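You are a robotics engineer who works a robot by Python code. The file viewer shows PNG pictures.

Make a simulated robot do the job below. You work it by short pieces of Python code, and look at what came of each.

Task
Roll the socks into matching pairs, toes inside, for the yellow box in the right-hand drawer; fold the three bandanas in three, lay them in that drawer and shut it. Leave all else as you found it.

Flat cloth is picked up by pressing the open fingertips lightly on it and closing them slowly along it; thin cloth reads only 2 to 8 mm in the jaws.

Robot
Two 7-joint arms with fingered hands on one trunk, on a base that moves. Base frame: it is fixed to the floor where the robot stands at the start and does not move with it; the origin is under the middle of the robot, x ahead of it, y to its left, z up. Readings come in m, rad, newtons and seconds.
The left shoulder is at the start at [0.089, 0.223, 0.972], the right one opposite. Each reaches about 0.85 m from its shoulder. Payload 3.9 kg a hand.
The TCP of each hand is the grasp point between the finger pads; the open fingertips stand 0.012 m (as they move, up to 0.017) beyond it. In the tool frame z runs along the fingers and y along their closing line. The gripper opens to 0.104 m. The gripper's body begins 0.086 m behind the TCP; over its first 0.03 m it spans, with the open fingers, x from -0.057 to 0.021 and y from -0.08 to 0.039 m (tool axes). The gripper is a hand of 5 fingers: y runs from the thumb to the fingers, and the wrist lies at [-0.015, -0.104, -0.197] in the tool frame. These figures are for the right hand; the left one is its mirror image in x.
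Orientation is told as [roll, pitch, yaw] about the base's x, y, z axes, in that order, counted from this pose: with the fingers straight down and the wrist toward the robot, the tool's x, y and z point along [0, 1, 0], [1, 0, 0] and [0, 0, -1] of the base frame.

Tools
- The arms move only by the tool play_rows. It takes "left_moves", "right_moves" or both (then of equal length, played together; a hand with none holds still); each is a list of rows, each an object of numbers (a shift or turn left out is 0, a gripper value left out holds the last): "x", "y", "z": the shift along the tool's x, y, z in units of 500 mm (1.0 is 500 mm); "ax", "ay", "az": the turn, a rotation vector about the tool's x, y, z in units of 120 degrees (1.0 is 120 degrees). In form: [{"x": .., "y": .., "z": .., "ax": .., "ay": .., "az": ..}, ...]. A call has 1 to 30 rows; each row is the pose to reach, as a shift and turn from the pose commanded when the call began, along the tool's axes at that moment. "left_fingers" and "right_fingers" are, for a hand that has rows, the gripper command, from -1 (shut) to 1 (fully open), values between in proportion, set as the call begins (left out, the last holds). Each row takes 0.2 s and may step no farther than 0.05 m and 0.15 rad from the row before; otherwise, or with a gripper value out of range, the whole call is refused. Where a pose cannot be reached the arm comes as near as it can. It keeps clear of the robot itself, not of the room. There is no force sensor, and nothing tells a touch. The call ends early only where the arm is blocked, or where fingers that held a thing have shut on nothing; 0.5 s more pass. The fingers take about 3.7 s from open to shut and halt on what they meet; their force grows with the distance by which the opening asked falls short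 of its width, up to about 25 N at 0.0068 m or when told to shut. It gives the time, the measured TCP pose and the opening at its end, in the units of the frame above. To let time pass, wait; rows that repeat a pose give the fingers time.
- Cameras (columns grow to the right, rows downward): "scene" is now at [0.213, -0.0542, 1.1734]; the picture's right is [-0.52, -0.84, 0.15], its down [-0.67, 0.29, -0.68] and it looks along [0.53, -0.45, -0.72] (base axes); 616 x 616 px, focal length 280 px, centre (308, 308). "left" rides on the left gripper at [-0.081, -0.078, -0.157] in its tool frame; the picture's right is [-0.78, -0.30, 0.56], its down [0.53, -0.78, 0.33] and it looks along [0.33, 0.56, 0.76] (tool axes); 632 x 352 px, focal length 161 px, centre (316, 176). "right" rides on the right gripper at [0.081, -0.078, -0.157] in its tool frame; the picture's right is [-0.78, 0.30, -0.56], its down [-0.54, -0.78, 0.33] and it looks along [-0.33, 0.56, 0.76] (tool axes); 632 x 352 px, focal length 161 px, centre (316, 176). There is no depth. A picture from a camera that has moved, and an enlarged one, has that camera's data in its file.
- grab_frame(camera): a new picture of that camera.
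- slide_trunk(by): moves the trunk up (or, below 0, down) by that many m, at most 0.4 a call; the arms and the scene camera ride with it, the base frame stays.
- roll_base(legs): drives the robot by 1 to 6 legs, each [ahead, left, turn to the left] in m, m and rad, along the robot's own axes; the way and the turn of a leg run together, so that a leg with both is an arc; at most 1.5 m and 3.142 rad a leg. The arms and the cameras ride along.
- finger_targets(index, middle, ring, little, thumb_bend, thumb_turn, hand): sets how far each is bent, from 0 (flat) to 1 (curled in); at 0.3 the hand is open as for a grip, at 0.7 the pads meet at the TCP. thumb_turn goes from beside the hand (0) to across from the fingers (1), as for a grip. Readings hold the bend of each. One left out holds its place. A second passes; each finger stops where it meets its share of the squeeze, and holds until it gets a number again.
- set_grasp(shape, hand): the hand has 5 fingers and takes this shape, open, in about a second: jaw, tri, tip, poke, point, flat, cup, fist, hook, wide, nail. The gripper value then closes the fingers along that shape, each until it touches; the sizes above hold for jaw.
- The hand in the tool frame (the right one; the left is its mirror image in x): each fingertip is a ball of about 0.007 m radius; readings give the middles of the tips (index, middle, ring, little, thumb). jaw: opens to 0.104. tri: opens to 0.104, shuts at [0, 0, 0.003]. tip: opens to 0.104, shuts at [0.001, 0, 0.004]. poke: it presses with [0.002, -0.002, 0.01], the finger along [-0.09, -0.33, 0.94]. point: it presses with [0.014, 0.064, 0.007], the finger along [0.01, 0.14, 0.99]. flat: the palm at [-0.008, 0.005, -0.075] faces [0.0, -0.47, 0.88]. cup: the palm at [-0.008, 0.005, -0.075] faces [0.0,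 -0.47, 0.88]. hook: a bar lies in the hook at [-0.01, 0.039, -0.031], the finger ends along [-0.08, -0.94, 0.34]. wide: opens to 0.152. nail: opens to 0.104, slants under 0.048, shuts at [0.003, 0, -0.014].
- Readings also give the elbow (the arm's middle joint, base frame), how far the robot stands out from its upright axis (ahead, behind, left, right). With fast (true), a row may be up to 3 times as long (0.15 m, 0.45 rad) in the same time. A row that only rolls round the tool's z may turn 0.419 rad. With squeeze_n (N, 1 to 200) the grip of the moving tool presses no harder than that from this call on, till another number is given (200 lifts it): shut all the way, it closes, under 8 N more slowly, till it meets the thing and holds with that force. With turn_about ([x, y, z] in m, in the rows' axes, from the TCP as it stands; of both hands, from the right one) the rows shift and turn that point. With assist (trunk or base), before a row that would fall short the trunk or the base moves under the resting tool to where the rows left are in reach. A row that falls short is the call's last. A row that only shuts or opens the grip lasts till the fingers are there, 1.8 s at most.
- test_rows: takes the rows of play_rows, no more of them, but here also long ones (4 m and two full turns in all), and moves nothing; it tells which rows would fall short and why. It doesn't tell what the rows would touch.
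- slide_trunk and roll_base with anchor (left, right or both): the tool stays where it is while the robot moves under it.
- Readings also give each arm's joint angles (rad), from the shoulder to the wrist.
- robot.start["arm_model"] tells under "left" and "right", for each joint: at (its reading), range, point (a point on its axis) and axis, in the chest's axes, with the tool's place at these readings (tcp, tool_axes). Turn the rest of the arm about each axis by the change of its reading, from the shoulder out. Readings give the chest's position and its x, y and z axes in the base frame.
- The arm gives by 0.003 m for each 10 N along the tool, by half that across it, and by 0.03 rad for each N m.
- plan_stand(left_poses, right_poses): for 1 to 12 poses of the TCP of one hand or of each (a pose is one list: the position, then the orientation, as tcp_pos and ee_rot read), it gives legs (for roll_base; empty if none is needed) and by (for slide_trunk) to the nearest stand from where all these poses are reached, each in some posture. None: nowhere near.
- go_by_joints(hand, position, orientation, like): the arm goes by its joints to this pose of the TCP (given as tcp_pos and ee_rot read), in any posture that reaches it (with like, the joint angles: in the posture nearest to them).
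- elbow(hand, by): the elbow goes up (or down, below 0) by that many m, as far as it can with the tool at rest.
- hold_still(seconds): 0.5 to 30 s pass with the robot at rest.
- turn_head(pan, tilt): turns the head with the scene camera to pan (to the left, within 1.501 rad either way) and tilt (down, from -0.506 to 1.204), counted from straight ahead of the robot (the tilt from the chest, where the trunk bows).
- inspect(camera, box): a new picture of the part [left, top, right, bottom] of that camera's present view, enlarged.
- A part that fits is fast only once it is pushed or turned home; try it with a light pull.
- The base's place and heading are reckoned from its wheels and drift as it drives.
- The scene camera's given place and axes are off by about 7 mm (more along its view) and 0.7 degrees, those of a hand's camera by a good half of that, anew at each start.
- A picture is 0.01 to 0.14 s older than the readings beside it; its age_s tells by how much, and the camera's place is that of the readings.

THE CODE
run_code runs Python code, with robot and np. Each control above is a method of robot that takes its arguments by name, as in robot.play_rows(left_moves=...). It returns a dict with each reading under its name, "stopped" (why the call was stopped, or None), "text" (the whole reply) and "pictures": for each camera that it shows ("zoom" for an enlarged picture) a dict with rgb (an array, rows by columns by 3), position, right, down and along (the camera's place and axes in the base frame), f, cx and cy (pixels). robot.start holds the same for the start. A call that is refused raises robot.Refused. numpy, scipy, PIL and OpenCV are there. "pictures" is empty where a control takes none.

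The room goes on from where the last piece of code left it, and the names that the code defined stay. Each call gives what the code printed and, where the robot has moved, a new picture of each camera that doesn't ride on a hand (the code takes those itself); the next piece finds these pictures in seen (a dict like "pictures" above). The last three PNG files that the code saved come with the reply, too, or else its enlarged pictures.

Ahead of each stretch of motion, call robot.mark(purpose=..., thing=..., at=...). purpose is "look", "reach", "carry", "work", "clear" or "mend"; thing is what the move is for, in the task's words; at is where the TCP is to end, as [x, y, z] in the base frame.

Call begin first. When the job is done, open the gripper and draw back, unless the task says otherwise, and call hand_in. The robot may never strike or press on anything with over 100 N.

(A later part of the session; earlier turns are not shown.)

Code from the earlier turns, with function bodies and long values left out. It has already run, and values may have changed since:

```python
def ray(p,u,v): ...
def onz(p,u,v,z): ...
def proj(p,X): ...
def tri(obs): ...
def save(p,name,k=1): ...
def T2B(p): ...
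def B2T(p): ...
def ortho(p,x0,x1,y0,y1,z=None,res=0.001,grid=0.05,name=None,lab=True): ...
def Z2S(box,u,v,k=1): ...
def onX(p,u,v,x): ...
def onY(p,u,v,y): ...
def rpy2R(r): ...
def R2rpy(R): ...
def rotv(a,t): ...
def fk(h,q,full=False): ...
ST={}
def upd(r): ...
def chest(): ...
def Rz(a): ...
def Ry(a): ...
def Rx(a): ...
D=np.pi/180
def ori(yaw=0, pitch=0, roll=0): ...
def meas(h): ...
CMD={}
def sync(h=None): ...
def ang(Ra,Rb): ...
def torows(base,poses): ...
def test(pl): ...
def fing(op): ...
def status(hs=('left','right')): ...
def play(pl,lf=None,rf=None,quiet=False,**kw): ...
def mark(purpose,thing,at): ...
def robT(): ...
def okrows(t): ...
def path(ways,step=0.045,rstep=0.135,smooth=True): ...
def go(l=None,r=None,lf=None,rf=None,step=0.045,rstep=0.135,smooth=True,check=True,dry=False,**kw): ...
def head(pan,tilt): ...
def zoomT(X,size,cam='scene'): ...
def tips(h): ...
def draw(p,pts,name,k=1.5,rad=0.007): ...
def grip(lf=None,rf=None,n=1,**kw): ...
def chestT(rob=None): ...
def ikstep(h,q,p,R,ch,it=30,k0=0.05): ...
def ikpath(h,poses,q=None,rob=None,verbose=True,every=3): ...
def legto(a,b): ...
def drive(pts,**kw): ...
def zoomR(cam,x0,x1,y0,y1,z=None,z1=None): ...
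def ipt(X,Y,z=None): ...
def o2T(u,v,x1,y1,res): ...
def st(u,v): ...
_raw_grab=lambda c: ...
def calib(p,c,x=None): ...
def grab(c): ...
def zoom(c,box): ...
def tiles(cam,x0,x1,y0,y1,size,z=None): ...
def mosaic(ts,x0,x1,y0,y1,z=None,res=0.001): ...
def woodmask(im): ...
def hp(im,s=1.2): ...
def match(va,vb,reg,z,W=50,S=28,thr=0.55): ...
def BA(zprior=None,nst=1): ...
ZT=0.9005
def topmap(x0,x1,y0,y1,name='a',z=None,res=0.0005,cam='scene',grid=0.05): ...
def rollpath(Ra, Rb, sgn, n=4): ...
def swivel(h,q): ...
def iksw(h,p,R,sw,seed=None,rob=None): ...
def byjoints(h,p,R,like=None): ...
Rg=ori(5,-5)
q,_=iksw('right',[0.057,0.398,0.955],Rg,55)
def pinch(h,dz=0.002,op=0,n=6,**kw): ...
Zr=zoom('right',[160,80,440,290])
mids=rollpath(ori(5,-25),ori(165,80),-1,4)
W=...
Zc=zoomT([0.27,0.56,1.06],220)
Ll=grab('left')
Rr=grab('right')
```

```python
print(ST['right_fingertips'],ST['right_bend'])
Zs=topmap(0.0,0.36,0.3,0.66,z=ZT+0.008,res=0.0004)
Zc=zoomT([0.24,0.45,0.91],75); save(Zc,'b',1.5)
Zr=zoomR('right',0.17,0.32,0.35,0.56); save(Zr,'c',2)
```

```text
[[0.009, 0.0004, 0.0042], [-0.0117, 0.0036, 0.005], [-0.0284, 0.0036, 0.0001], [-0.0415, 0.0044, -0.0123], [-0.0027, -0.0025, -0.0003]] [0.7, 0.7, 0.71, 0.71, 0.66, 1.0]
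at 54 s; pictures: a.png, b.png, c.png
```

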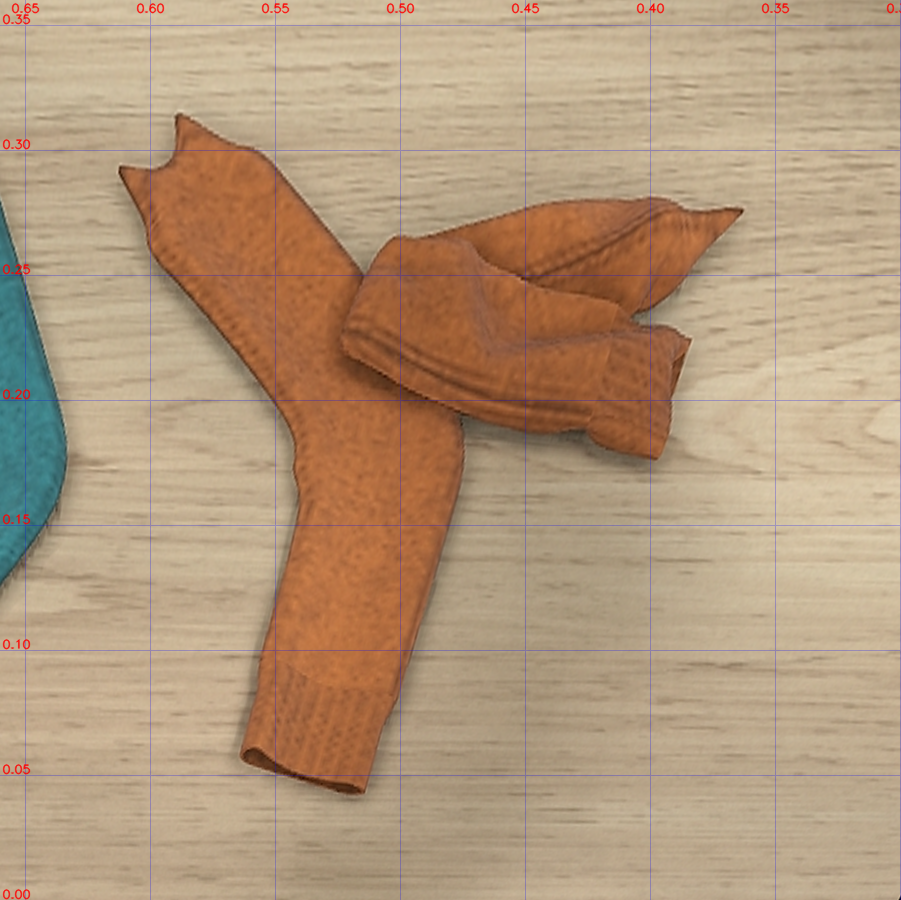

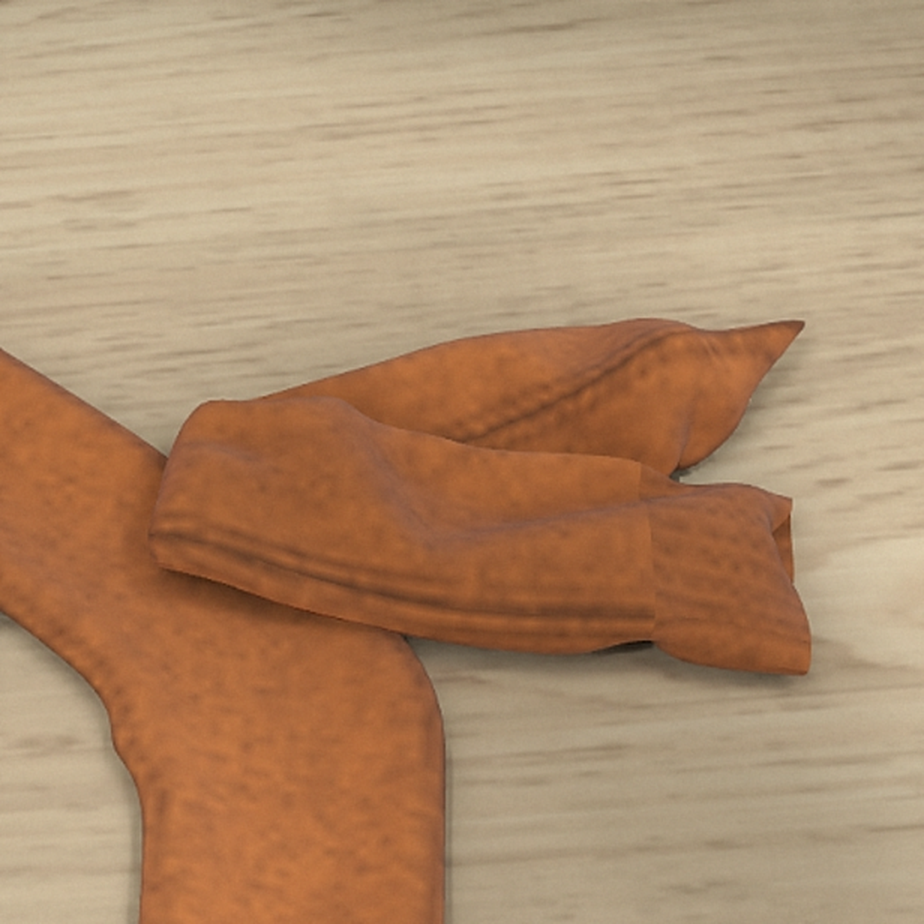

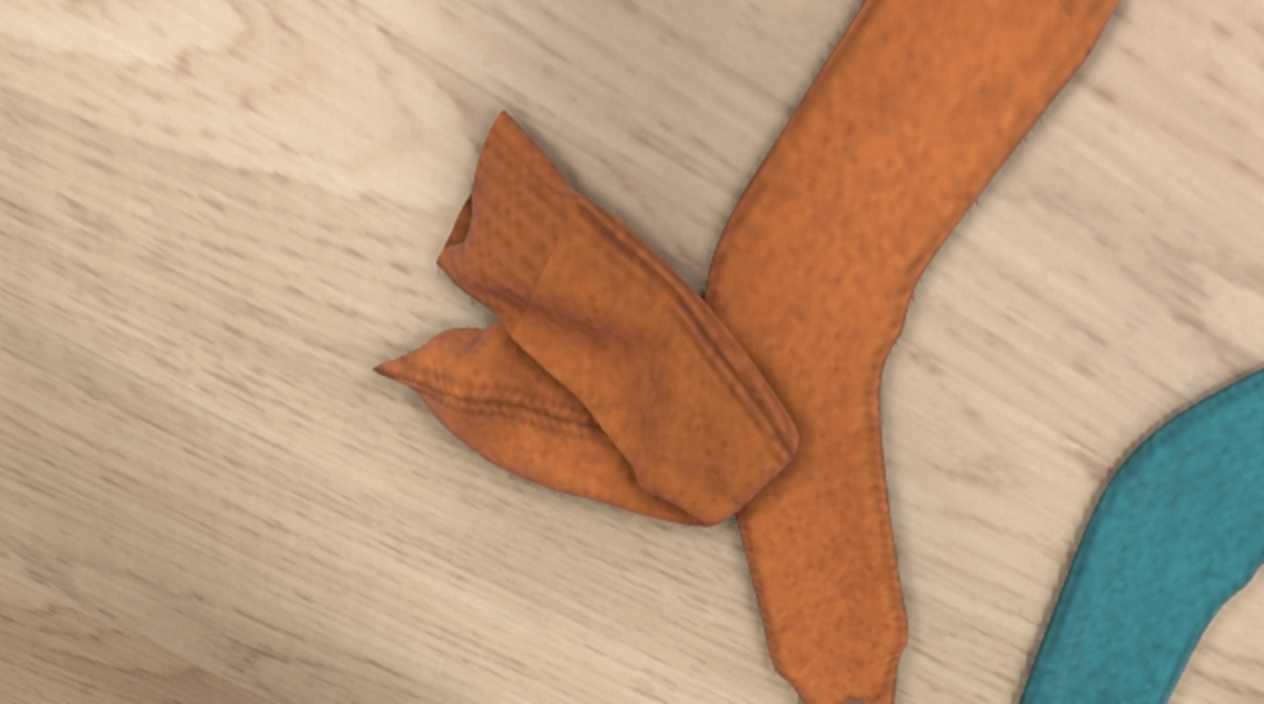

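```python
Rg=ori(-12,0); P=np.array([0.197,0.413,0.911])
mids=rollpath(CMD['right'][1],Rg,1,3)
W=[([0.25,0.51,1.16],mids[0]),([0.225,0.45,1.07],mids[1]),([P[0],P[1],0.965],Rg),([P[0],P[1],0.925],Rg,0.02),(P,Rg,0.007)]
mark('mend','orange sock that slipped, cuff',P)
go(r=W,rf=0.046,rstep=0.14)
print(B2T(tips('right')))
Zr=zoom('right',[200,130,400,260]); save(Zr,'a',1.5)
pinch('right',0.0,n=9,squeeze_n=10)
print(B2T(tips('right')),ST['right_fingertips'],ST['right_bend'])
Zr=zoom('right',[200,130,400,260]); save(Zr,'b',1.5)
Zc=zoomT([0.2,0.41,0.92],80); save(Zc,'c',1.5)
```

```text
right T [0.197  0.4122 0.9132] err [ 0.  -0.8  2.2] ang 0.006 open 0.0456 q [0.494, 0.677, -0.438, 1.782, 0.422, -1.4, 0.674]
t 59.9 stopped None
[[0.2277 0.4118 0.9091]
 [0.2249 0.3953 0.9098]
 [0.2215 0.3788 0.9127]
 [0.2196 0.3628 0.9252]
 [0.1665 0.4177 0.9105]]
right T [0.197  0.4122 0.913 ] err [ 0.  -0.8  2. ] ang 0.005 open 0.0 q [0.494, 0.677, -0.438, 1.782, 0.424, -1.401, 0.674]
t 64.1 stopped None
[[0.203  0.4185 0.9075]
 [0.1976 0.401  0.9085]
 [0.1922 0.3848 0.9128]
 [0.1897 0.3702 0.9252]
 [0.1885 0.4137 0.9083]] [[0.0075, 0.0045, 0.0055], [-0.0108, 0.0029, 0.0045], [-0.0278, 0.001, 0.0003], [-0.0426, 0.0017, -0.0121], [-0.0003, -0.0087, 0.0047]] [0.69, 0.71, 0.72, 0.72, 0.7, 1.0]
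at 64 s; pictures: scene, a.png, b.png, c.png
```

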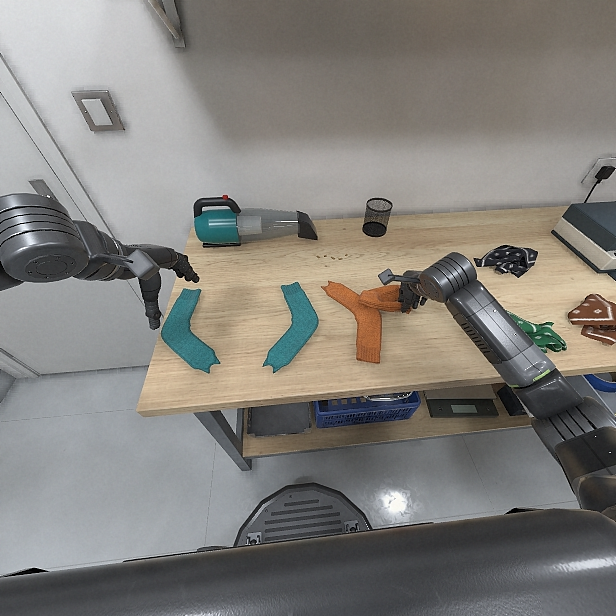

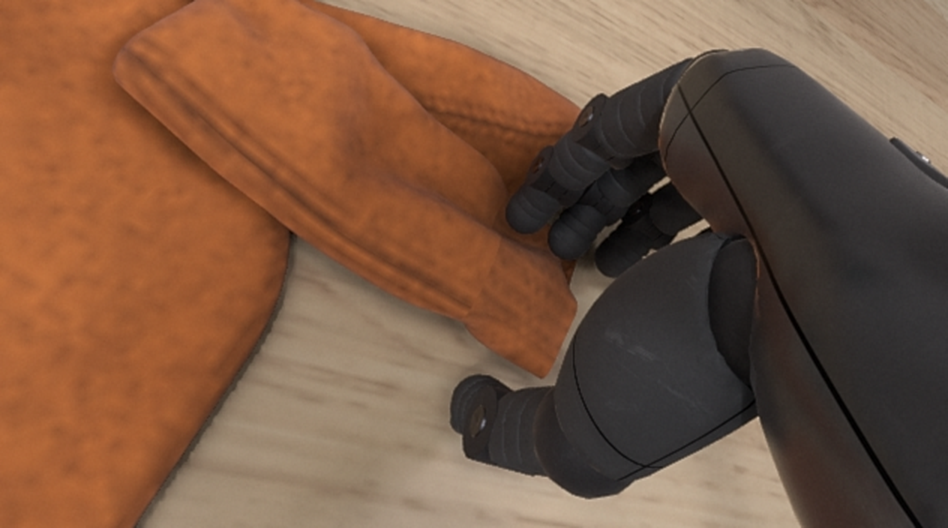

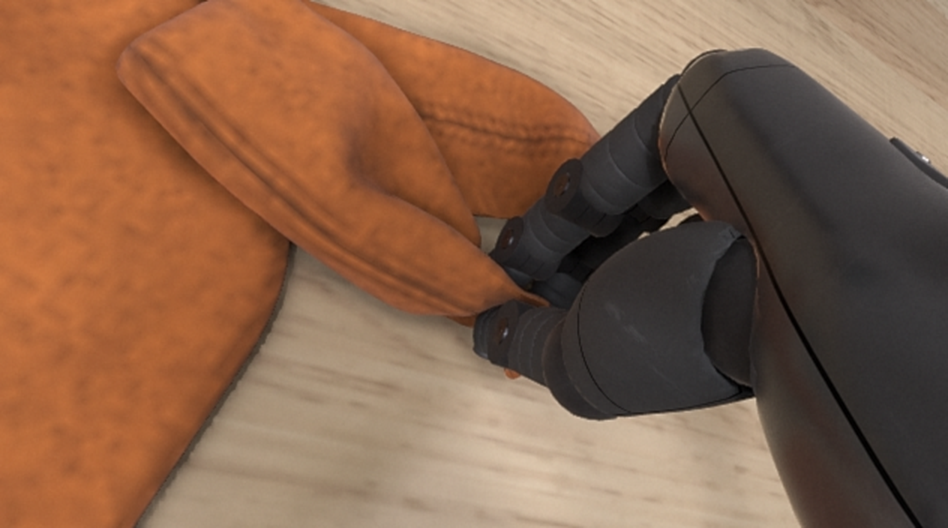

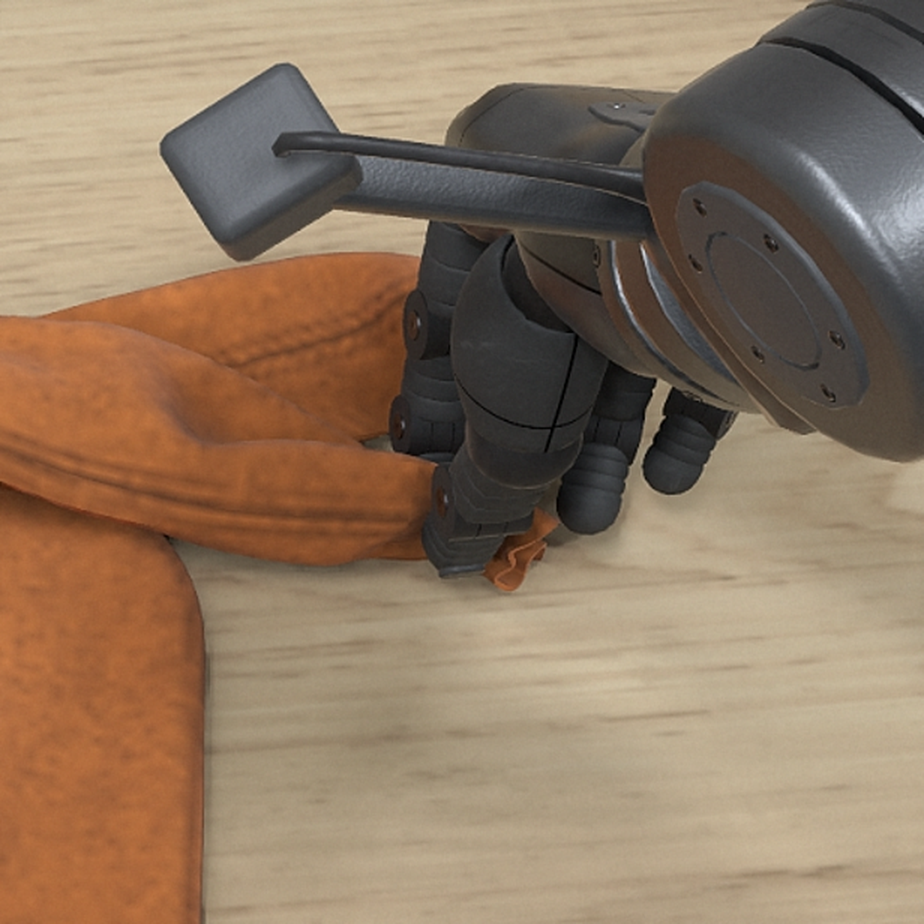

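```python
go(r=[([0.2,0.42,0.96],Rg,0.025),([0.215,0.445,1.06],Rg,0.035),([0.225,0.44,1.215],ori(-12,-10),0.035)])
print(ST['right_fingertips'],ST['right_bend'])
Zc=zoomT([0.22,0.44,1.06],200); save(Zc,'a',1.5)
Ll=grab('left'); save(Ll,'b',2)
Rr=grab('right'); save(Rr,'c',2)
```

```text
right T [0.2246 0.4396 1.2149] err [-0.4 -0.4 -0.1] ang 0.007 open 0.0 q [1.171, 0.565, -0.426, 1.799, 0.541, -1.936, 0.602]
t 67.1 stopped None
[[0.0075, 0.0045, 0.0055], [-0.0108, 0.0029, 0.0045], [-0.0278, 0.001, 0.0003], [-0.0426, 0.0017, -0.0121], [-0.0003, -0.0087, 0.0047]] [0.69, 0.71, 0.72, 0.72, 0.7, 1.0]
at 69 s; pictures: scene, a.png, b.png, c.png
```

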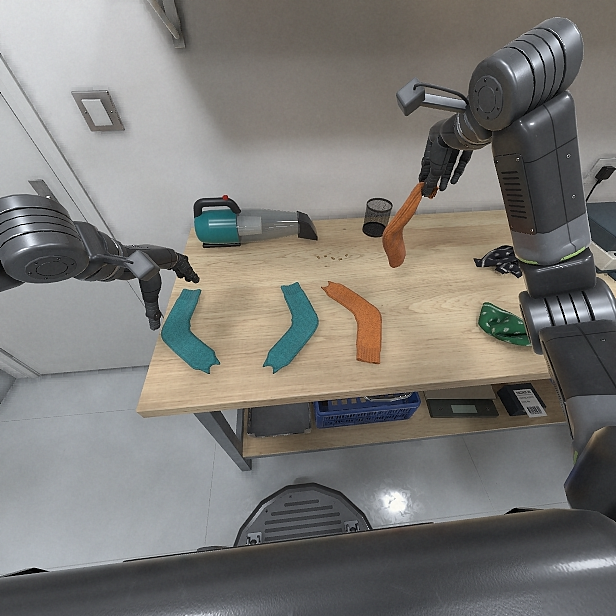

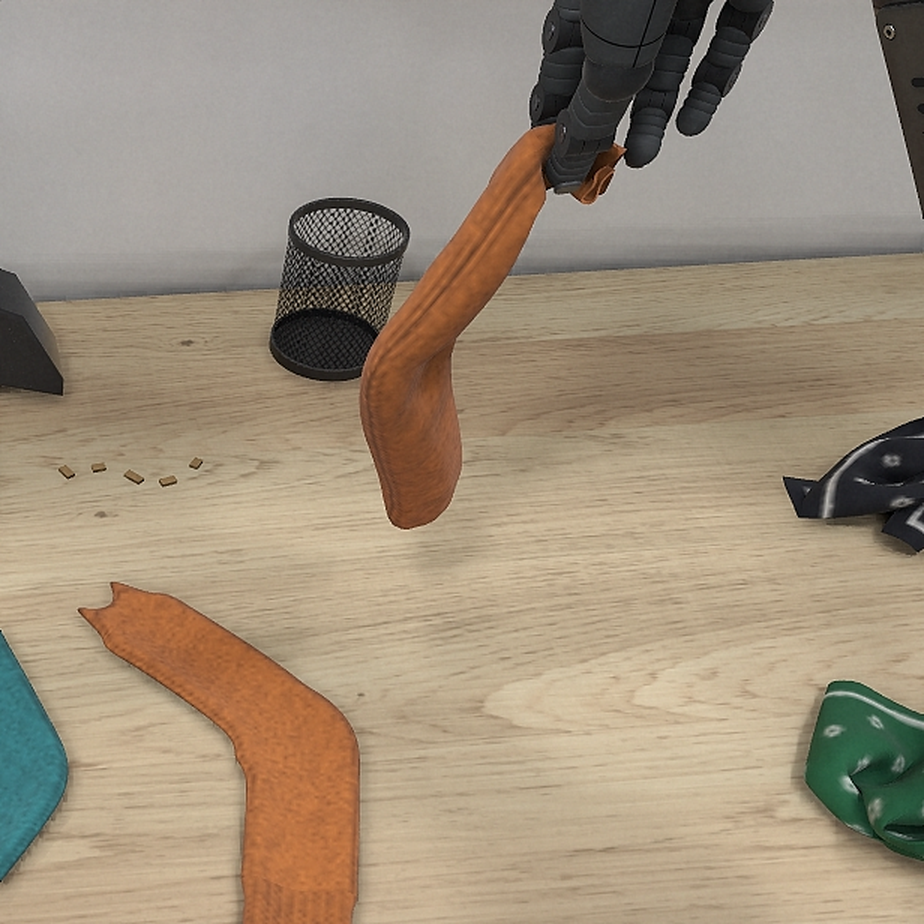

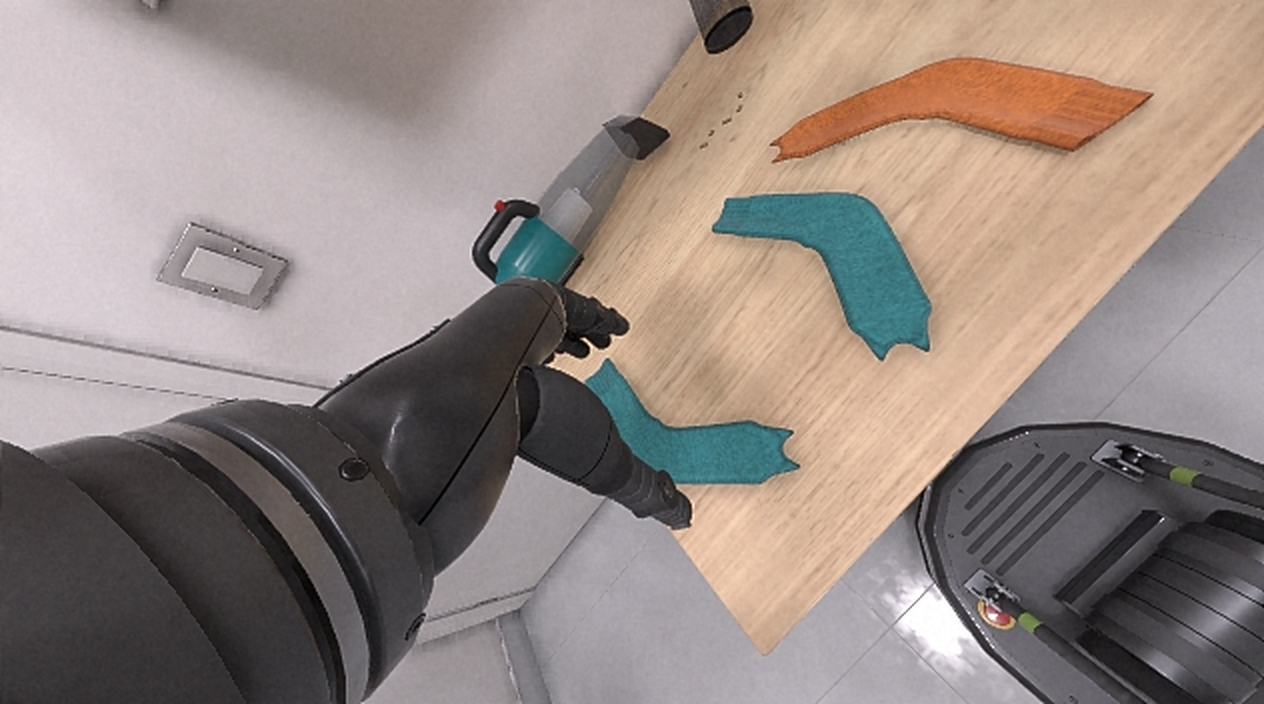

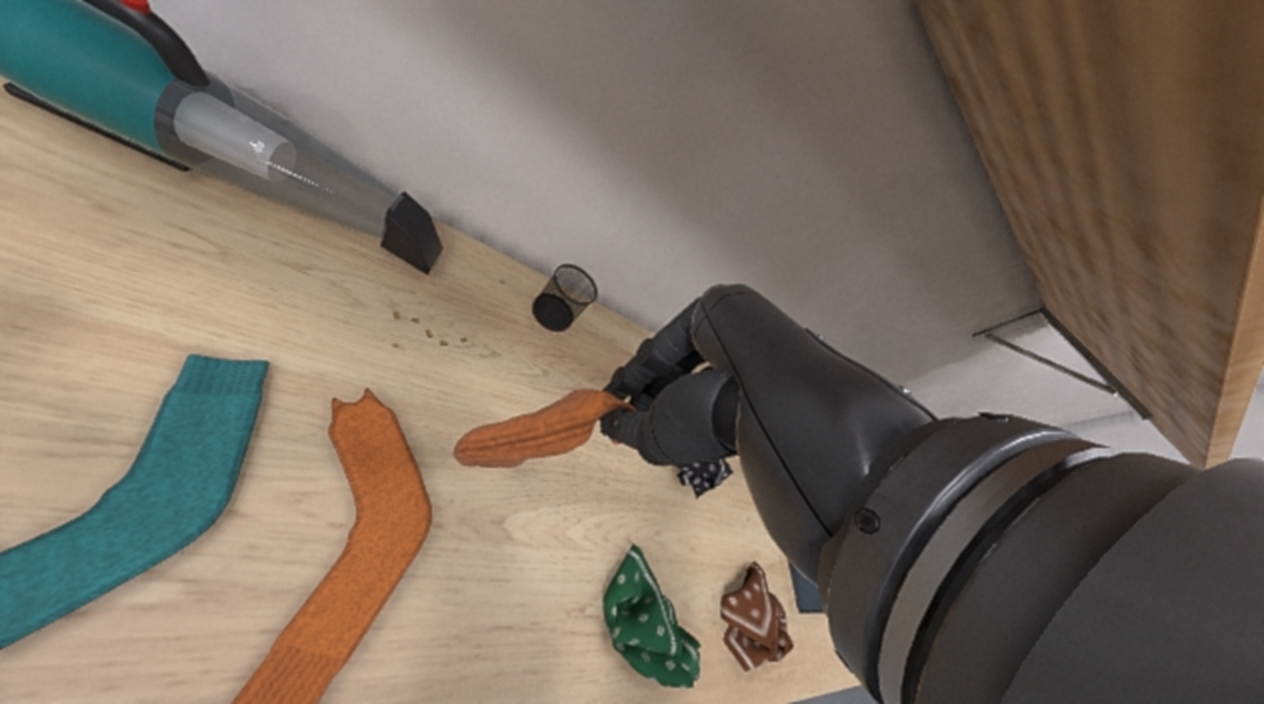

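```python
Zc=zoomT([0.22,0.47,1.08],130); save(Zc,'a',1.5)
Zr=zoom('right',[215,170,335,250]); save(Zr,'b',2)
for z in (1.12,1.1,1.08,1.06): print('heel',z,B2T(onz(Rr,460/2,452/2,z)))
Zc0=zoomT([0.22,0.44,1.06],200)
print(B2T(tri([(Zc0,368/1.5,385/1.5),(Rr,458/2,452/2)])[0]))
for z in (1.0,0.98,0.96,0.94): print('bottom',z,B2T(onz(Zc0,410/1.5,526/1.5,z)),proj(Rr,onz(Zc0,410/1.5,526/1.5,z))*2)
```

```text
heel 1.12 [0.2084 0.5012 1.12  ]
heel 1.1 [0.2142 0.4982 1.1   ]
heel 1.08 [0.2199 0.4953 1.08  ]
heel 1.06 [0.2257 0.4924 1.06  ]
[0.2087 0.5026 1.1189]
bottom 1.0 [0.2459 0.4451 1.    ] [499.3549 457.376 ]
bottom 0.98 [0.2677 0.4338 0.98  ] [508.4296 444.816 ]
bottom 0.96 [0.2894 0.4225 0.96  ] [516.0951 434.2063]
bottom 0.94 [0.3111 0.4112 0.94  ] [522.6561 425.1255]
at 70 s; pictures: a.png, b.png
```

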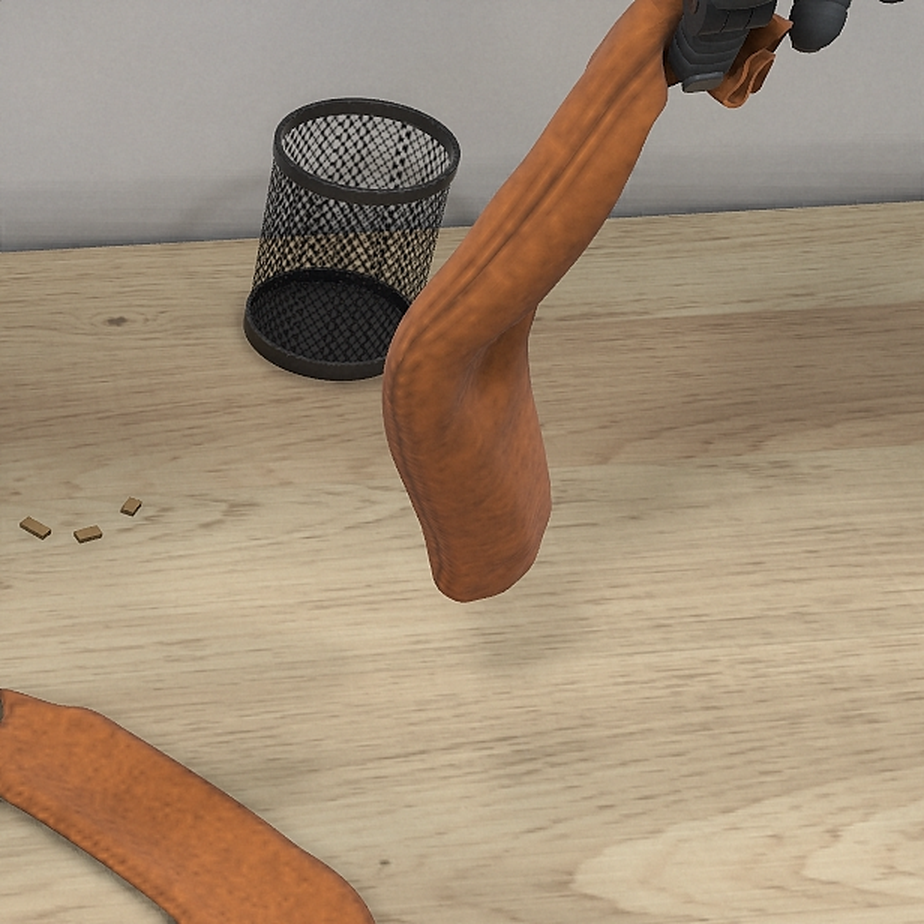

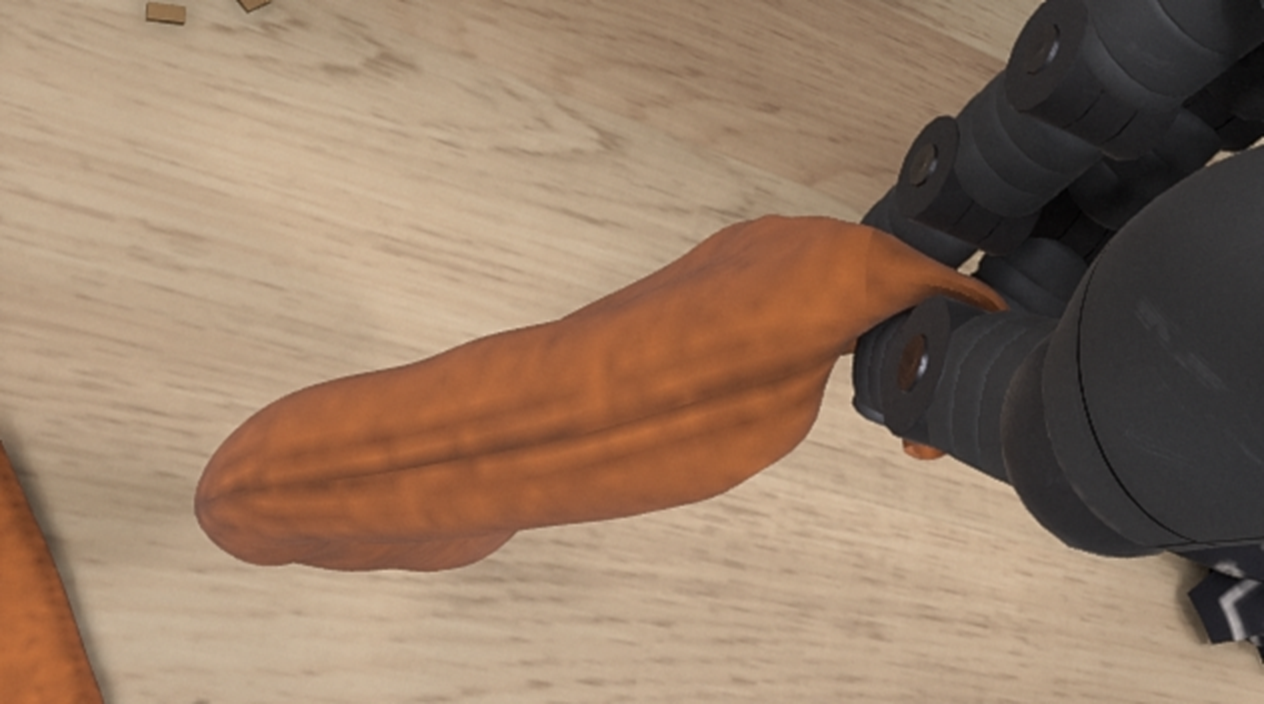

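```python
for yawf in (-105,-125):
  Rt=ori(yawf,72)
  for sgn in (1,-1):
    mids=rollpath(CMD['right'][1],Rt,sgn,4)
    W=[([0.225+0.005*(i+1),0.44+0.035*(i+1),1.21],m) for i,m in enumerate(mids)]+[([0.17,0.54,1.04],Rt),([0.07,0.535,0.935],Rt)]
    pl=path({'right':W}); print('yaw',yawf,'sgn',sgn,len(pl['right'])); print(ikpath('right',pl['right'],every=8)[1])
```

```text
yaw -105 sgn 1 23
0 [0.226 0.449 1.213] [ 1.35  0.73 -0.74  1.74  0.81 -1.82  0.9 ] err 0.000 0.000 elbow [-0.06  0.29  1.2 ] d 0.44
8 [0.237 0.522 1.21 ] [ 1.83  0.72 -1.44  1.35  1.65 -1.59  1.82] err 0.000 0.000 elbow [-0.06  0.29  1.31] d 0.52
16 [0.221 0.562 1.146] [ 1.64  0.88 -1.48  1.52  1.99 -1.24  2.43] err 0.000 0.000 elbow [-0.09  0.25  1.26] d 0.48
22 [0.07  0.535 0.935] [ 1.23  1.23 -1.68  2.01  1.68 -0.72  2.42] err 0.000 0.000 elbow [-0.19  0.19  1.2 ] d 0.37
1.249561987664902e-06
yaw -105 sgn -1 39
0 [0.226 0.444 1.214] [ 1.21  0.69 -0.58  1.85  0.64 -1.8   0.63] err 0.000 0.000 elbow [-0.06  0.29  1.17] d 0.41
8 [0.231 0.48  1.21 ] [ 1.1   0.98 -0.82  2.14  0.52 -1.07  0.05] err 0.000 0.000 elbow [-0.13  0.23  1.17] d 0.34
16 [0.236 0.516 1.21 ] [ 1.49  1.21 -1.44  2.    1.35 -0.22 -1.47] err 0.000 0.000 elbow [-0.17  0.2   1.24] d 0.37
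24 [0.241 0.552 1.21 ] [ 0.93  0.59 -0.26  1.62  1.57 -1.51 -2.97] err 0.002 0.055 elbow [-0.08  0.32  1.1 ] d 0.46
32 [0.222 0.563 1.149] [ 1.14  0.72 -0.68  1.58  1.57 -1.64 -2.97] err 0.025 0.758 elbow [-0.07  0.29  1.15] d 0.47
38 [0.07  0.535 0.935] [ 1.27  1.25 -1.75  2.08  1.57 -0.67 -2.97] err 0.023 0.780 elbow [-0.19  0.19  1.21] d 0.35
0.27697022676092975
yaw -125 sgn 1 25
0 [0.226 0.448 1.213] [ 1.33  0.73 -0.72  1.76  0.78 -1.82  0.91] err 0.000 0.000 elbow [-0.06  0.29  1.2 ] d 0.43
8 [0.235 0.513 1.21 ] [ 1.8   0.78 -1.39  1.52  1.49 -1.58  1.98] err 0.000 0.000 elbow [-0.07  0.28  1.3 ] d 0.49
16 [0.245 0.58  1.21 ] [ 2.03  0.8  -1.84  1.58  2.02 -1.05  2.85] err 0.000 0.000 elbow [-0.09  0.27  1.35] d 0.47
24 [0.07  0.535 0.935] [ 0.11  0.93 -0.36  2.19  1.09 -1.17  2.87] err 0.000 0.000 elbow [-0.27  0.24  1.05] d 0.32
0.028295115809958277
yaw -125 sgn -1 38
0 [0.226 0.445 1.214] [ 1.23  0.69 -0.6   1.84  0.66 -1.8   0.63] err 0.000 0.000 elbow [-0.06  0.29  1.17] d 0.41
8 [0.231 0.482 1.21 ] [ 1.27  0.93 -0.91  2.07  0.69 -1.24 -0.02] err 0.000 0.000 elbow [-0.11  0.24  1.19] d 0.36
16 [0.236 0.518 1.21 ] [ 1.36  1.07 -1.12  2.04  1.1  -0.74 -1.2 ] err 0.000 0.000 elbow [-0.14  0.21  1.22] d 0.37
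24 [0.242 0.557 1.21 ] [ 1.46  0.95 -1.13  1.78  1.68 -1.03 -2.65] err 0.000 0.000 elbow [-0.11  0.24  1.23] d 0.43
32 [0.203 0.552 1.105] [ 1.34  0.99 -1.21  1.85  1.57 -1.16 -2.97] err 0.010 0.310 elbow [-0.12  0.23  1.21] d 0.41
37 [0.07  0.535 0.935] [ 1.78  1.15 -2.39  2.19  1.05 -0.41 -2.86] err 0.000 0.000 elbow [-0.16  0.2   1.26] d 0.32
0.1031141932072271
at 70 s; pictures: none, as the robot has not moved
```

```python
Rt=ori(-112,75)
mids=rollpath(CMD['right'][1],Rt,1,4)
mark('carry','orange sock onto its mate',[0.07,0.535,0.935])
go(r=[([0.225+0.008*(i+1),0.44+0.034*(i+1),1.2],m) for i,m in enumerate(mids)],rstep=0.12)
print(ST['right_fingertips'])
Zc=zoomT([0.27,0.57,1.04],170); save(Zc,'a',1.5)
Ll=grab('left'); Zl=zoom('left',[280,0,520,140]); save(Zl,'b',2)
Rr=grab('right'); save(Rr,'c',2)
```

```text
right T [0.2566 0.576  1.1994] err [-0.4 -0.  -0.6] ang 0.005 open 0.0 q [1.272, 0.606, -0.668, 1.422, 1.513, -1.642, 2.641]
t 74.3 stopped None
[[0.0075, 0.0045, 0.0055], [-0.0099, 0.0038, 0.0041], [-0.0278, 0.001, 0.0003], [-0.0426, 0.0017, -0.0121], [-0.0015, -0.0085, 0.0043]]
at 76 s; pictures: scene, a.png, b.png, c.png
```

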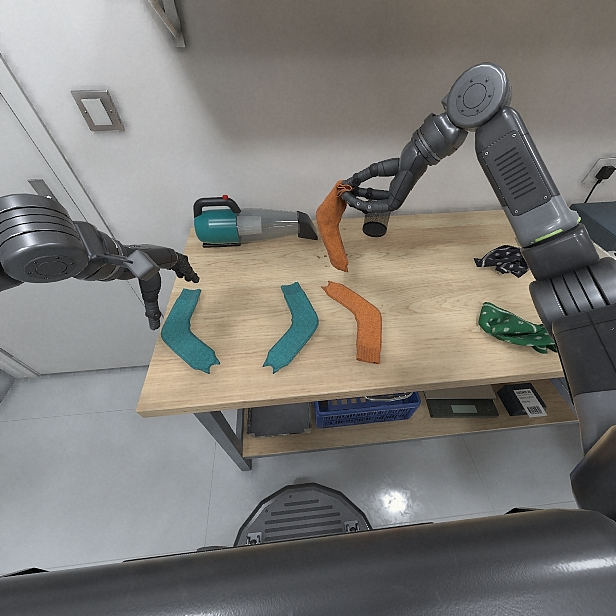

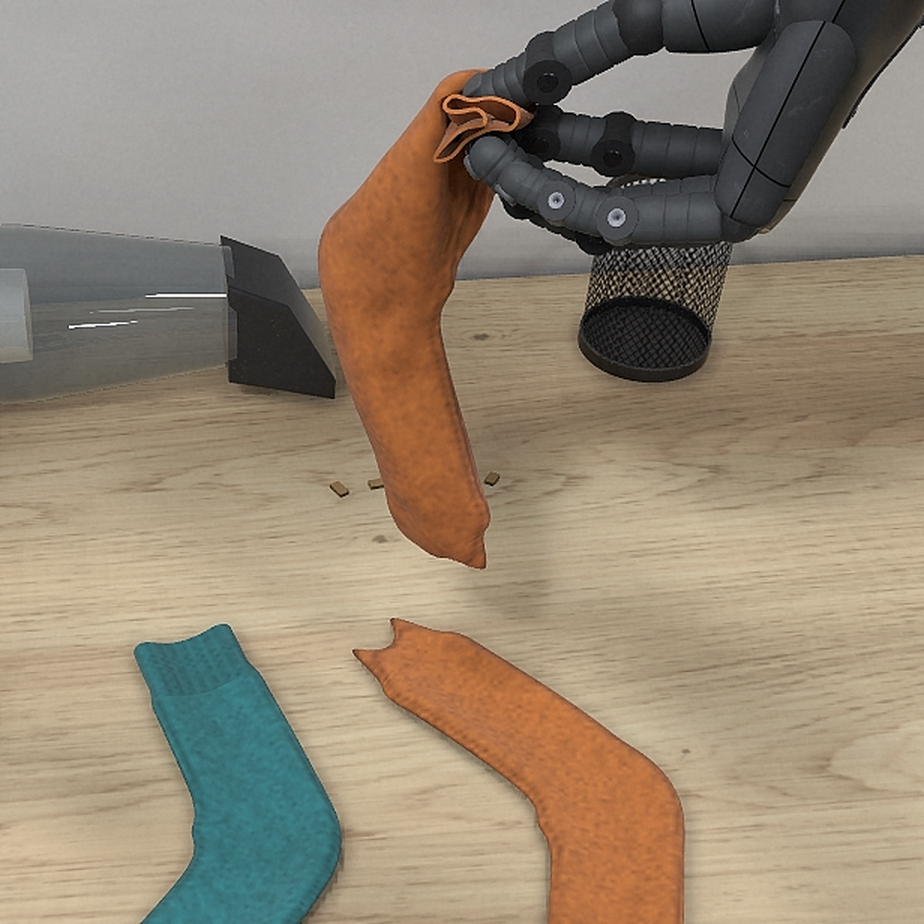

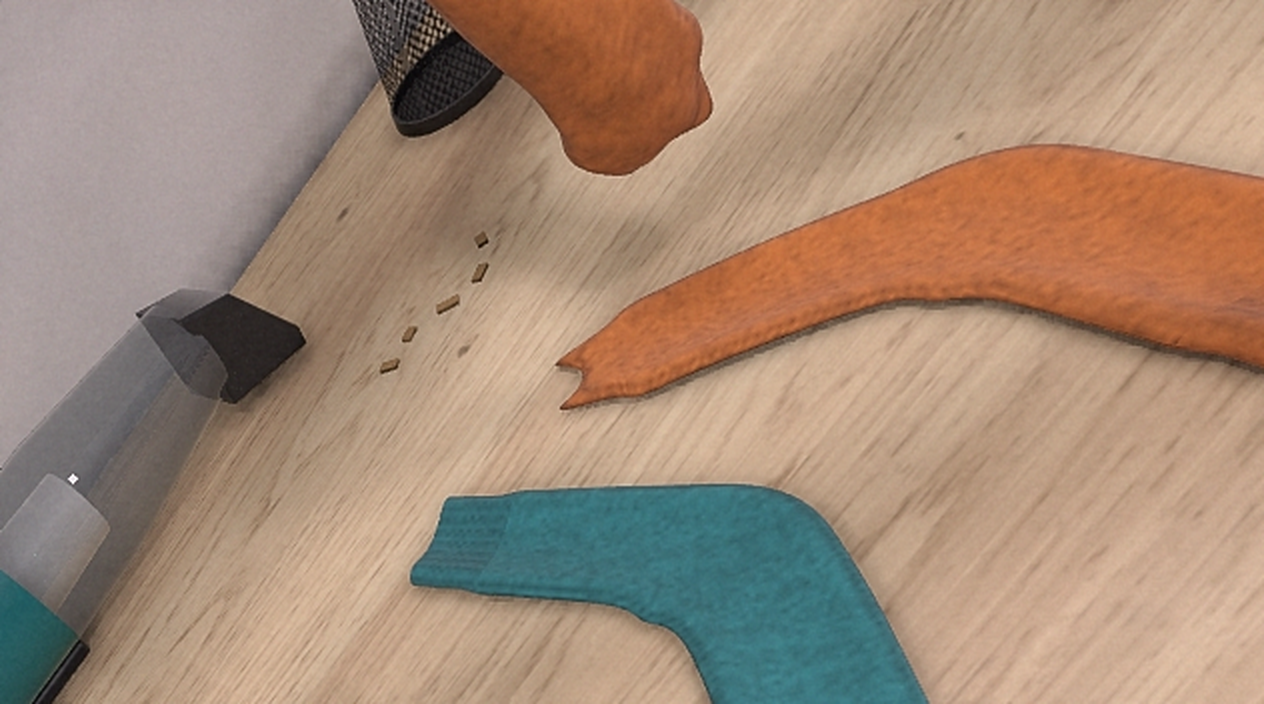

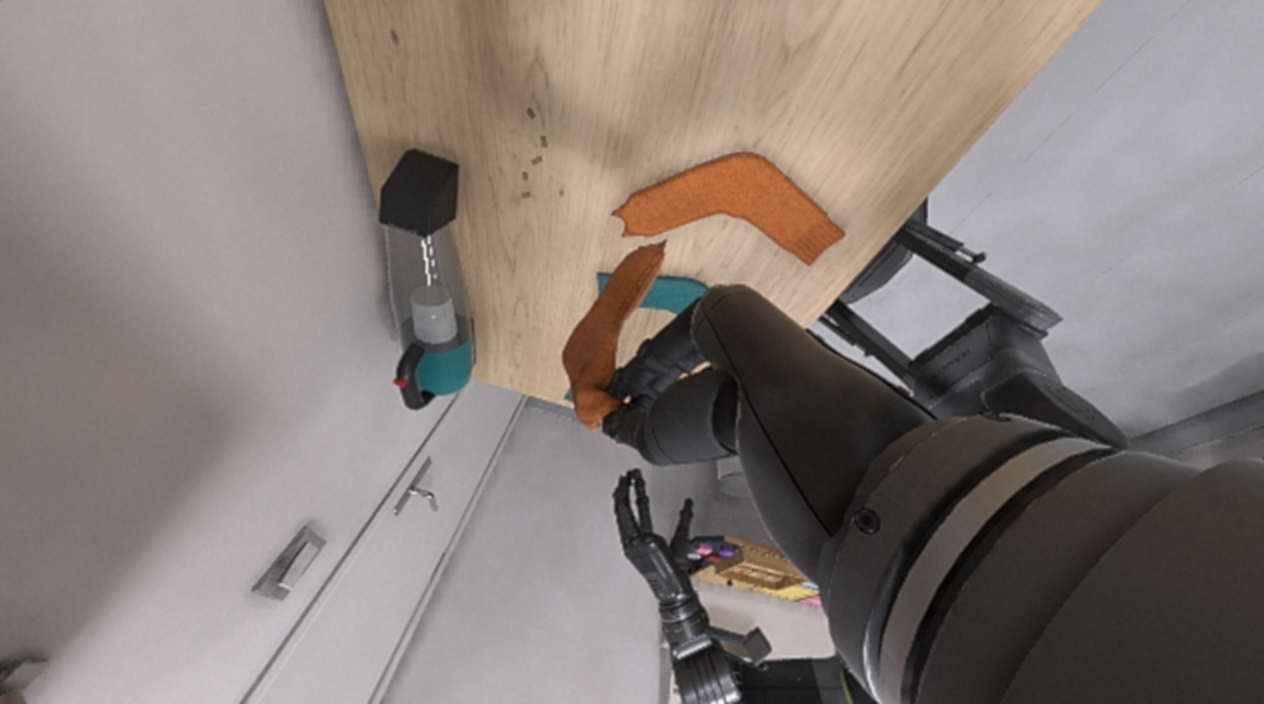

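```python
Rr=grab('right'); Zc=zoomT([0.27,0.57,1.04],170)
print('heel',B2T(tri([(Zc,321/1.5,245/1.5),(Rr,563/2,360/2)])[0]),'toe',B2T(tri([(Zc,485/1.5,568/1.5),(Rr,665/2,241/2)])[0]))
R0_=CMD['right'][1]
for dy in (-30,-50,-70,-90):
  for dp in (0,-25):
    Rt2=ori(-112+dy,75+dp)
    W=[([0.28,0.60,1.19],Rt2),([0.17,0.51,1.04],Rt2),([0.07,0.535,0.935],Rt2)]
    pl=path({'right':W}); q,w=ikpath('right',pl['right'][:int(len(pl['right'])*0.5)],verbose=False); print(dy,dp,q.round(2),round(w,4),round(ikpath('right',pl['right'],verbose=False)[1],4))
for yawf in (140,125):
    Rt2=ori(yawf,75)
    mids=rollpath(R0_,Rt2,-1,5)
    W=[([0.26,0.58,1.21],m) for i,m in enumerate(mids)]+[([0.17,0.51,1.04],Rt2),([0.07,0.535,0.935],Rt2)]
    pl=path({'right':W}); print('yaw',yawf,len(pl['right'])); print(ikpath('right',pl['right'],every=6)[1])
```

```text
heel [0.3064 0.6291 1.1271] toe [0.2504 0.5584 0.9964]
-30 0 [ 0.77  0.2  -0.07  1.86  0.66 -1.97  2.9 ] 0.0012 0.0012
-30 -25 [ 1.27  0.29 -0.56  1.4   0.93 -1.98  2.97] 0.1011 0.1071
-50 0 [ 0.95 -0.37  0.15  1.74 -0.22 -1.98  2.76] 0.0378 0.0378
-50 -25 [ 1.31 -0.37  0.53  1.39 -0.86 -1.98  2.46] 0.2385 0.2658
-70 0 [ 0.97 -0.37  0.05  1.7  -0.34 -1.98  2.97] 0.0382 0.0737
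-70 -25 [ 1.3  -0.37  0.4   1.32 -0.73 -1.98  2.85] 0.1971 0.2344
-90 0 [ 0.99 -0.37  0.06  1.64 -0.62 -1.92  2.97] 0.119 0.2148
-90 -25 [ 1.29 -0.37  0.39  1.33 -0.77 -1.98  2.97] 0.1985 0.2384
yaw 140 41
0 [0.258 0.577 1.202] [ 1.36  0.61 -0.78  1.29  1.64 -1.64  2.46] err 0.000 0.000 elbow [-0.04  0.32  1.2 ] d 0.53
6 [0.26 0.58 1.21] [ 1.77  0.13 -1.85  0.08  2.45 -1.98  1.18] err 0.007 0.099 elbow [0.01 0.47 1.3 ] d 0.63
12 [0.26 0.58 1.21] [ 1.57 -0.21 -2.54  0.06  2.82 -1.98  0.16] err 0.205 0.380 elbow [0.01 0.57 1.23] d 0.63
18 [0.26 0.58 1.21] [ 1.57 -0.37 -2.54  0.06  2.18 -1.98 -0.66] err 0.173 0.437 elbow [-0.01  0.62  1.23] d 0.63
24 [0.26 0.58 1.21] [ 1.7  -0.37 -2.39  0.06  1.77 -1.98 -1.33] err 0.056 0.202 elbow [-0.01  0.63  1.27] d 0.63
30 [0.26 0.58 1.21] [ 2.08  0.06 -2.04  1.15  1.58 -1.64 -1.23] err 0.000 0.000 elbow [-0.02  0.49  1.39] d 0.55
36 [0.186 0.514 1.064] [ 1.87  0.47 -2.02  1.89  1.15 -1.53 -1.  ] err 0.000 0.000 elbow [-0.02  0.36  1.32] d 0.40
40 [0.07  0.535 0.935] [ 1.54  0.39 -2.11  2.12  0.86 -1.68 -0.56] err 0.000 0.000 elbow [0.   0.39 1.22] d 0.34
0.3292460504836099
yaw 125 39
0 [0.258 0.577 1.202] [ 1.36  0.61 -0.78  1.29  1.64 -1.64  2.46] err 0.000 0.000 elbow [-0.04  0.32  1.2 ] d 0.53
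6 [0.26 0.58 1.21] [ 1.77  0.13 -1.85  0.08  2.45 -1.98  1.18] err 0.007 0.100 elbow [0.01 0.47 1.3 ] d 0.63
12 [0.26 0.58 1.21] [ 1.57 -0.21 -2.54  0.06  2.82 -1.98  0.16] err 0.205 0.380 elbow [0.01 0.57 1.23] d 0.63
18 [0.26 0.58 1.21] [ 1.57 -0.37 -2.54  0.06  2.18 -1.98 -0.66] err 0.172 0.437 elbow [-0.01  0.62  1.23] d 0.63
24 [0.26 0.58 1.21] [ 1.7  -0.37 -2.38  0.06  1.77 -1.98 -1.32] err 0.054 0.196 elbow [-0.01  0.63  1.27] d 0.63
30 [0.26 0.58 1.21] [ 2.08  0.06 -2.04  1.15  1.58 -1.64 -1.23] err 0.000 0.000 elbow [-0.02  0.49  1.39] d 0.55
36 [0.132 0.514 0.994] [ 1.74  0.37 -2.09  1.87  1.16 -1.62 -0.63] err 0.000 0.000 elbow [0.   0.39 1.29] d 0.41
38 [0.07  0.535 0.935] [ 1.59  0.29 -2.13  1.97  1.08 -1.67 -0.39] err 0.000 0.000 elbow [0.01 0.42 1.24] d 0.38
0.32907645493203697
at 76 s; pictures: 174_zoom.png
```

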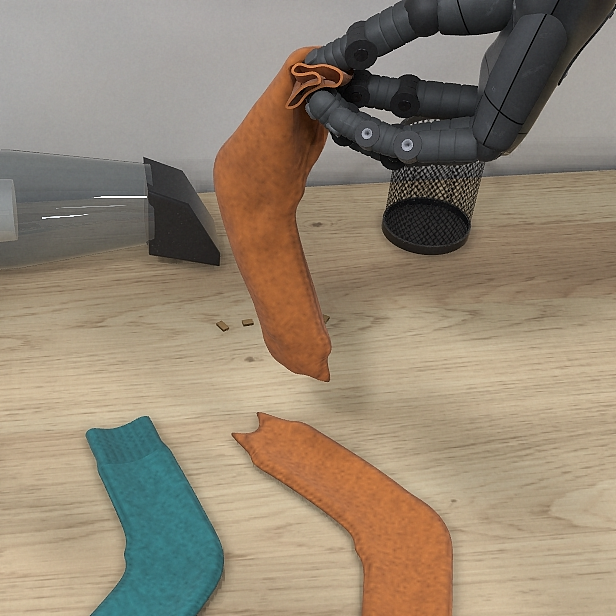

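```python
FL=np.array([0,0.6018,0.7986])
def orf(az,tilt,roll):
    R=ori(az,-(tilt-37)); return R@rotv(FL,roll*D)
print(ang(orf(68,38,180),CMD['right'][1]),ang(orf(-12,47,0),ori(-12,-10)))
d=np.array([1,-1.09,2.15]); d/=np.linalg.norm(d)
def dy(R): v=R@d; return round(np.degrees(np.arctan2(v[1],v[0]))),round(np.degrees(np.arccos(-v[2])))
print(dy(orf(68,38,180)),dy(ori(-12,-10)))
for az in (-30,-10,10):
    print(az,[(ro,dy(orf(az,42,ro))) for ro in (-90,-110,-130,-150,-180)])
Rt2=orf(-25,42,-150)
W=[([0.24,0.56,1.19],orf(50,45,110)),([0.22,0.55,1.18],orf(30,50,40)),([0.22,0.55,1.17],orf(10,50,-30)),([0.25,0.57,1.16],orf(-10,48,-95)),([0.29,0.595,1.15],Rt2)]
pl=path({'right':W+[([0.19,0.51,1.02],Rt2),([0.07,0.535,0.935],Rt2)]}); print(len(pl['right']),ikpath('right',pl['right'],every=5)[1])
```

```text
1.8745615569784467e-05 0.0
(45, 101) (113, 28)
-30 [(-90, (-121, 56)), (-110, (-107, 69)), (-130, (-93, 82)), (-150, (-78, 93)), (-180, (-53, 105))]
-10 [(-90, (-101, 56)), (-110, (-87, 69)), (-130, (-73, 82)), (-150, (-58, 93)), (-180, (-33, 105))]
10 [(-90, (-81, 56)), (-110, (-67, 69)), (-130, (-53, 82)), (-150, (-38, 93)), (-180, (-13, 105))]
0 [0.255 0.574 1.199] [ 1.28  0.64 -0.72  1.44  1.52 -1.6   2.52] err 0.000 0.000 elbow [-0.05  0.31  1.18] d 0.50
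5 [0.244 0.563 1.192] [ 1.26  0.76 -0.79  1.55  1.5  -1.4   1.9 ] err 0.000 0.000 elbow [-0.07  0.28  1.18] d 0.48
10 [0.229 0.554 1.186] [ 1.28  0.83 -0.85  1.67  1.39 -1.3   1.39] err 0.000 0.000 elbow [-0.08  0.26  1.19] d 0.45
15 [0.22  0.55  1.179] [ 1.33  0.87 -0.94  1.81  1.22 -1.23  0.95] err 0.000 0.000 elbow [-0.09  0.25  1.2 ] d 0.42
20 [0.22  0.55  1.173] [ 1.49  0.8  -1.13  1.86  1.05 -1.33  0.56] err 0.000 0.000 elbow [-0.07  0.27  1.23] d 0.41
25 [0.227 0.555 1.166] [ 1.65  0.68 -1.37  1.85  0.96 -1.42  0.14] err 0.000 0.000 elbow [-0.04  0.3   1.27] d 0.41
30 [0.255 0.573 1.159] [ 1.79  0.47 -1.63  1.69  0.95 -1.47 -0.32] err 0.000 0.000 elbow [-0.01  0.36  1.31] d 0.45
35 [0.29  0.595 1.151] [ 1.83  0.26 -1.77  1.42  1.1  -1.48 -0.96] err 0.000 0.000 elbow [0.   0.43 1.32] d 0.50
40 [0.176 0.51  1.007] [ 1.62  0.59 -1.92  1.99  0.77 -1.52 -0.64] err 0.000 0.000 elbow [-0.03  0.33  1.25] d 0.38
43 [0.07  0.535 0.935] [ 1.44  0.49 -2.05  2.2   0.58 -1.71 -0.3 ] err 0.000 0.000 elbow [-0.02  0.36  1.2 ] d 0.32
44 4.2561671821759903e-07
at 76 s; pictures: none, as the robot has not moved
```

```python
Rt2=orf(-15,42,-135)
W=[([0.24,0.56,1.195],orf(50,45,110)),([0.225,0.55,1.19],orf(30,50,40)),([0.225,0.555,1.185],orf(10,50,-30)),([0.25,0.57,1.18],orf(-5,47,-90)),([0.28,0.59,1.17],Rt2)]
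go(r=W,rstep=0.14)
print(ST['right_fingertips'])
Zc=zoomT([0.27,0.57,1.03],170); save(Zc,'a',1.5)
Ll=grab('left'); Zl=zoom('left',[280,0,520,140]); save(Zl,'b',2)
Rr=grab('right'); save(Rr,'c',2)
```

```text
right hand would fall short: row 22, 23, 24, 25, 26, 27, 28, 29, 30 (row 22: joint 3, 7 at its end (1 is at the shoulder); short by 0.001 m and 2.217 rad; another posture of the arm reaches the last pose; with assist the robot looks for a place from which the rows are in reach)
right fingertips at the last pose, as now bent (base frame): [[1.079, 0.238, 1.162], [1.092, 0.243, 1.17], [1.105, 0.249, 1.183], [1.113, 0.264, 1.192], [1.081, 0.235, 1.177]]
Traceback (most recent call last):
  File "code39", line 4, in <module>
    go(r=W,rstep=0.14)
    ~~^^^^^^^^^^^^^^^^
  File "code11", line 33, in go
    if not okrows(t): print(t['text']); raise RuntimeError('test failed')
                                        ^^^^^^^^^^^^^^^^^^^^^^^^^^^^^^^^^
RuntimeError: test failed
at 76 s; pictures: scene
```

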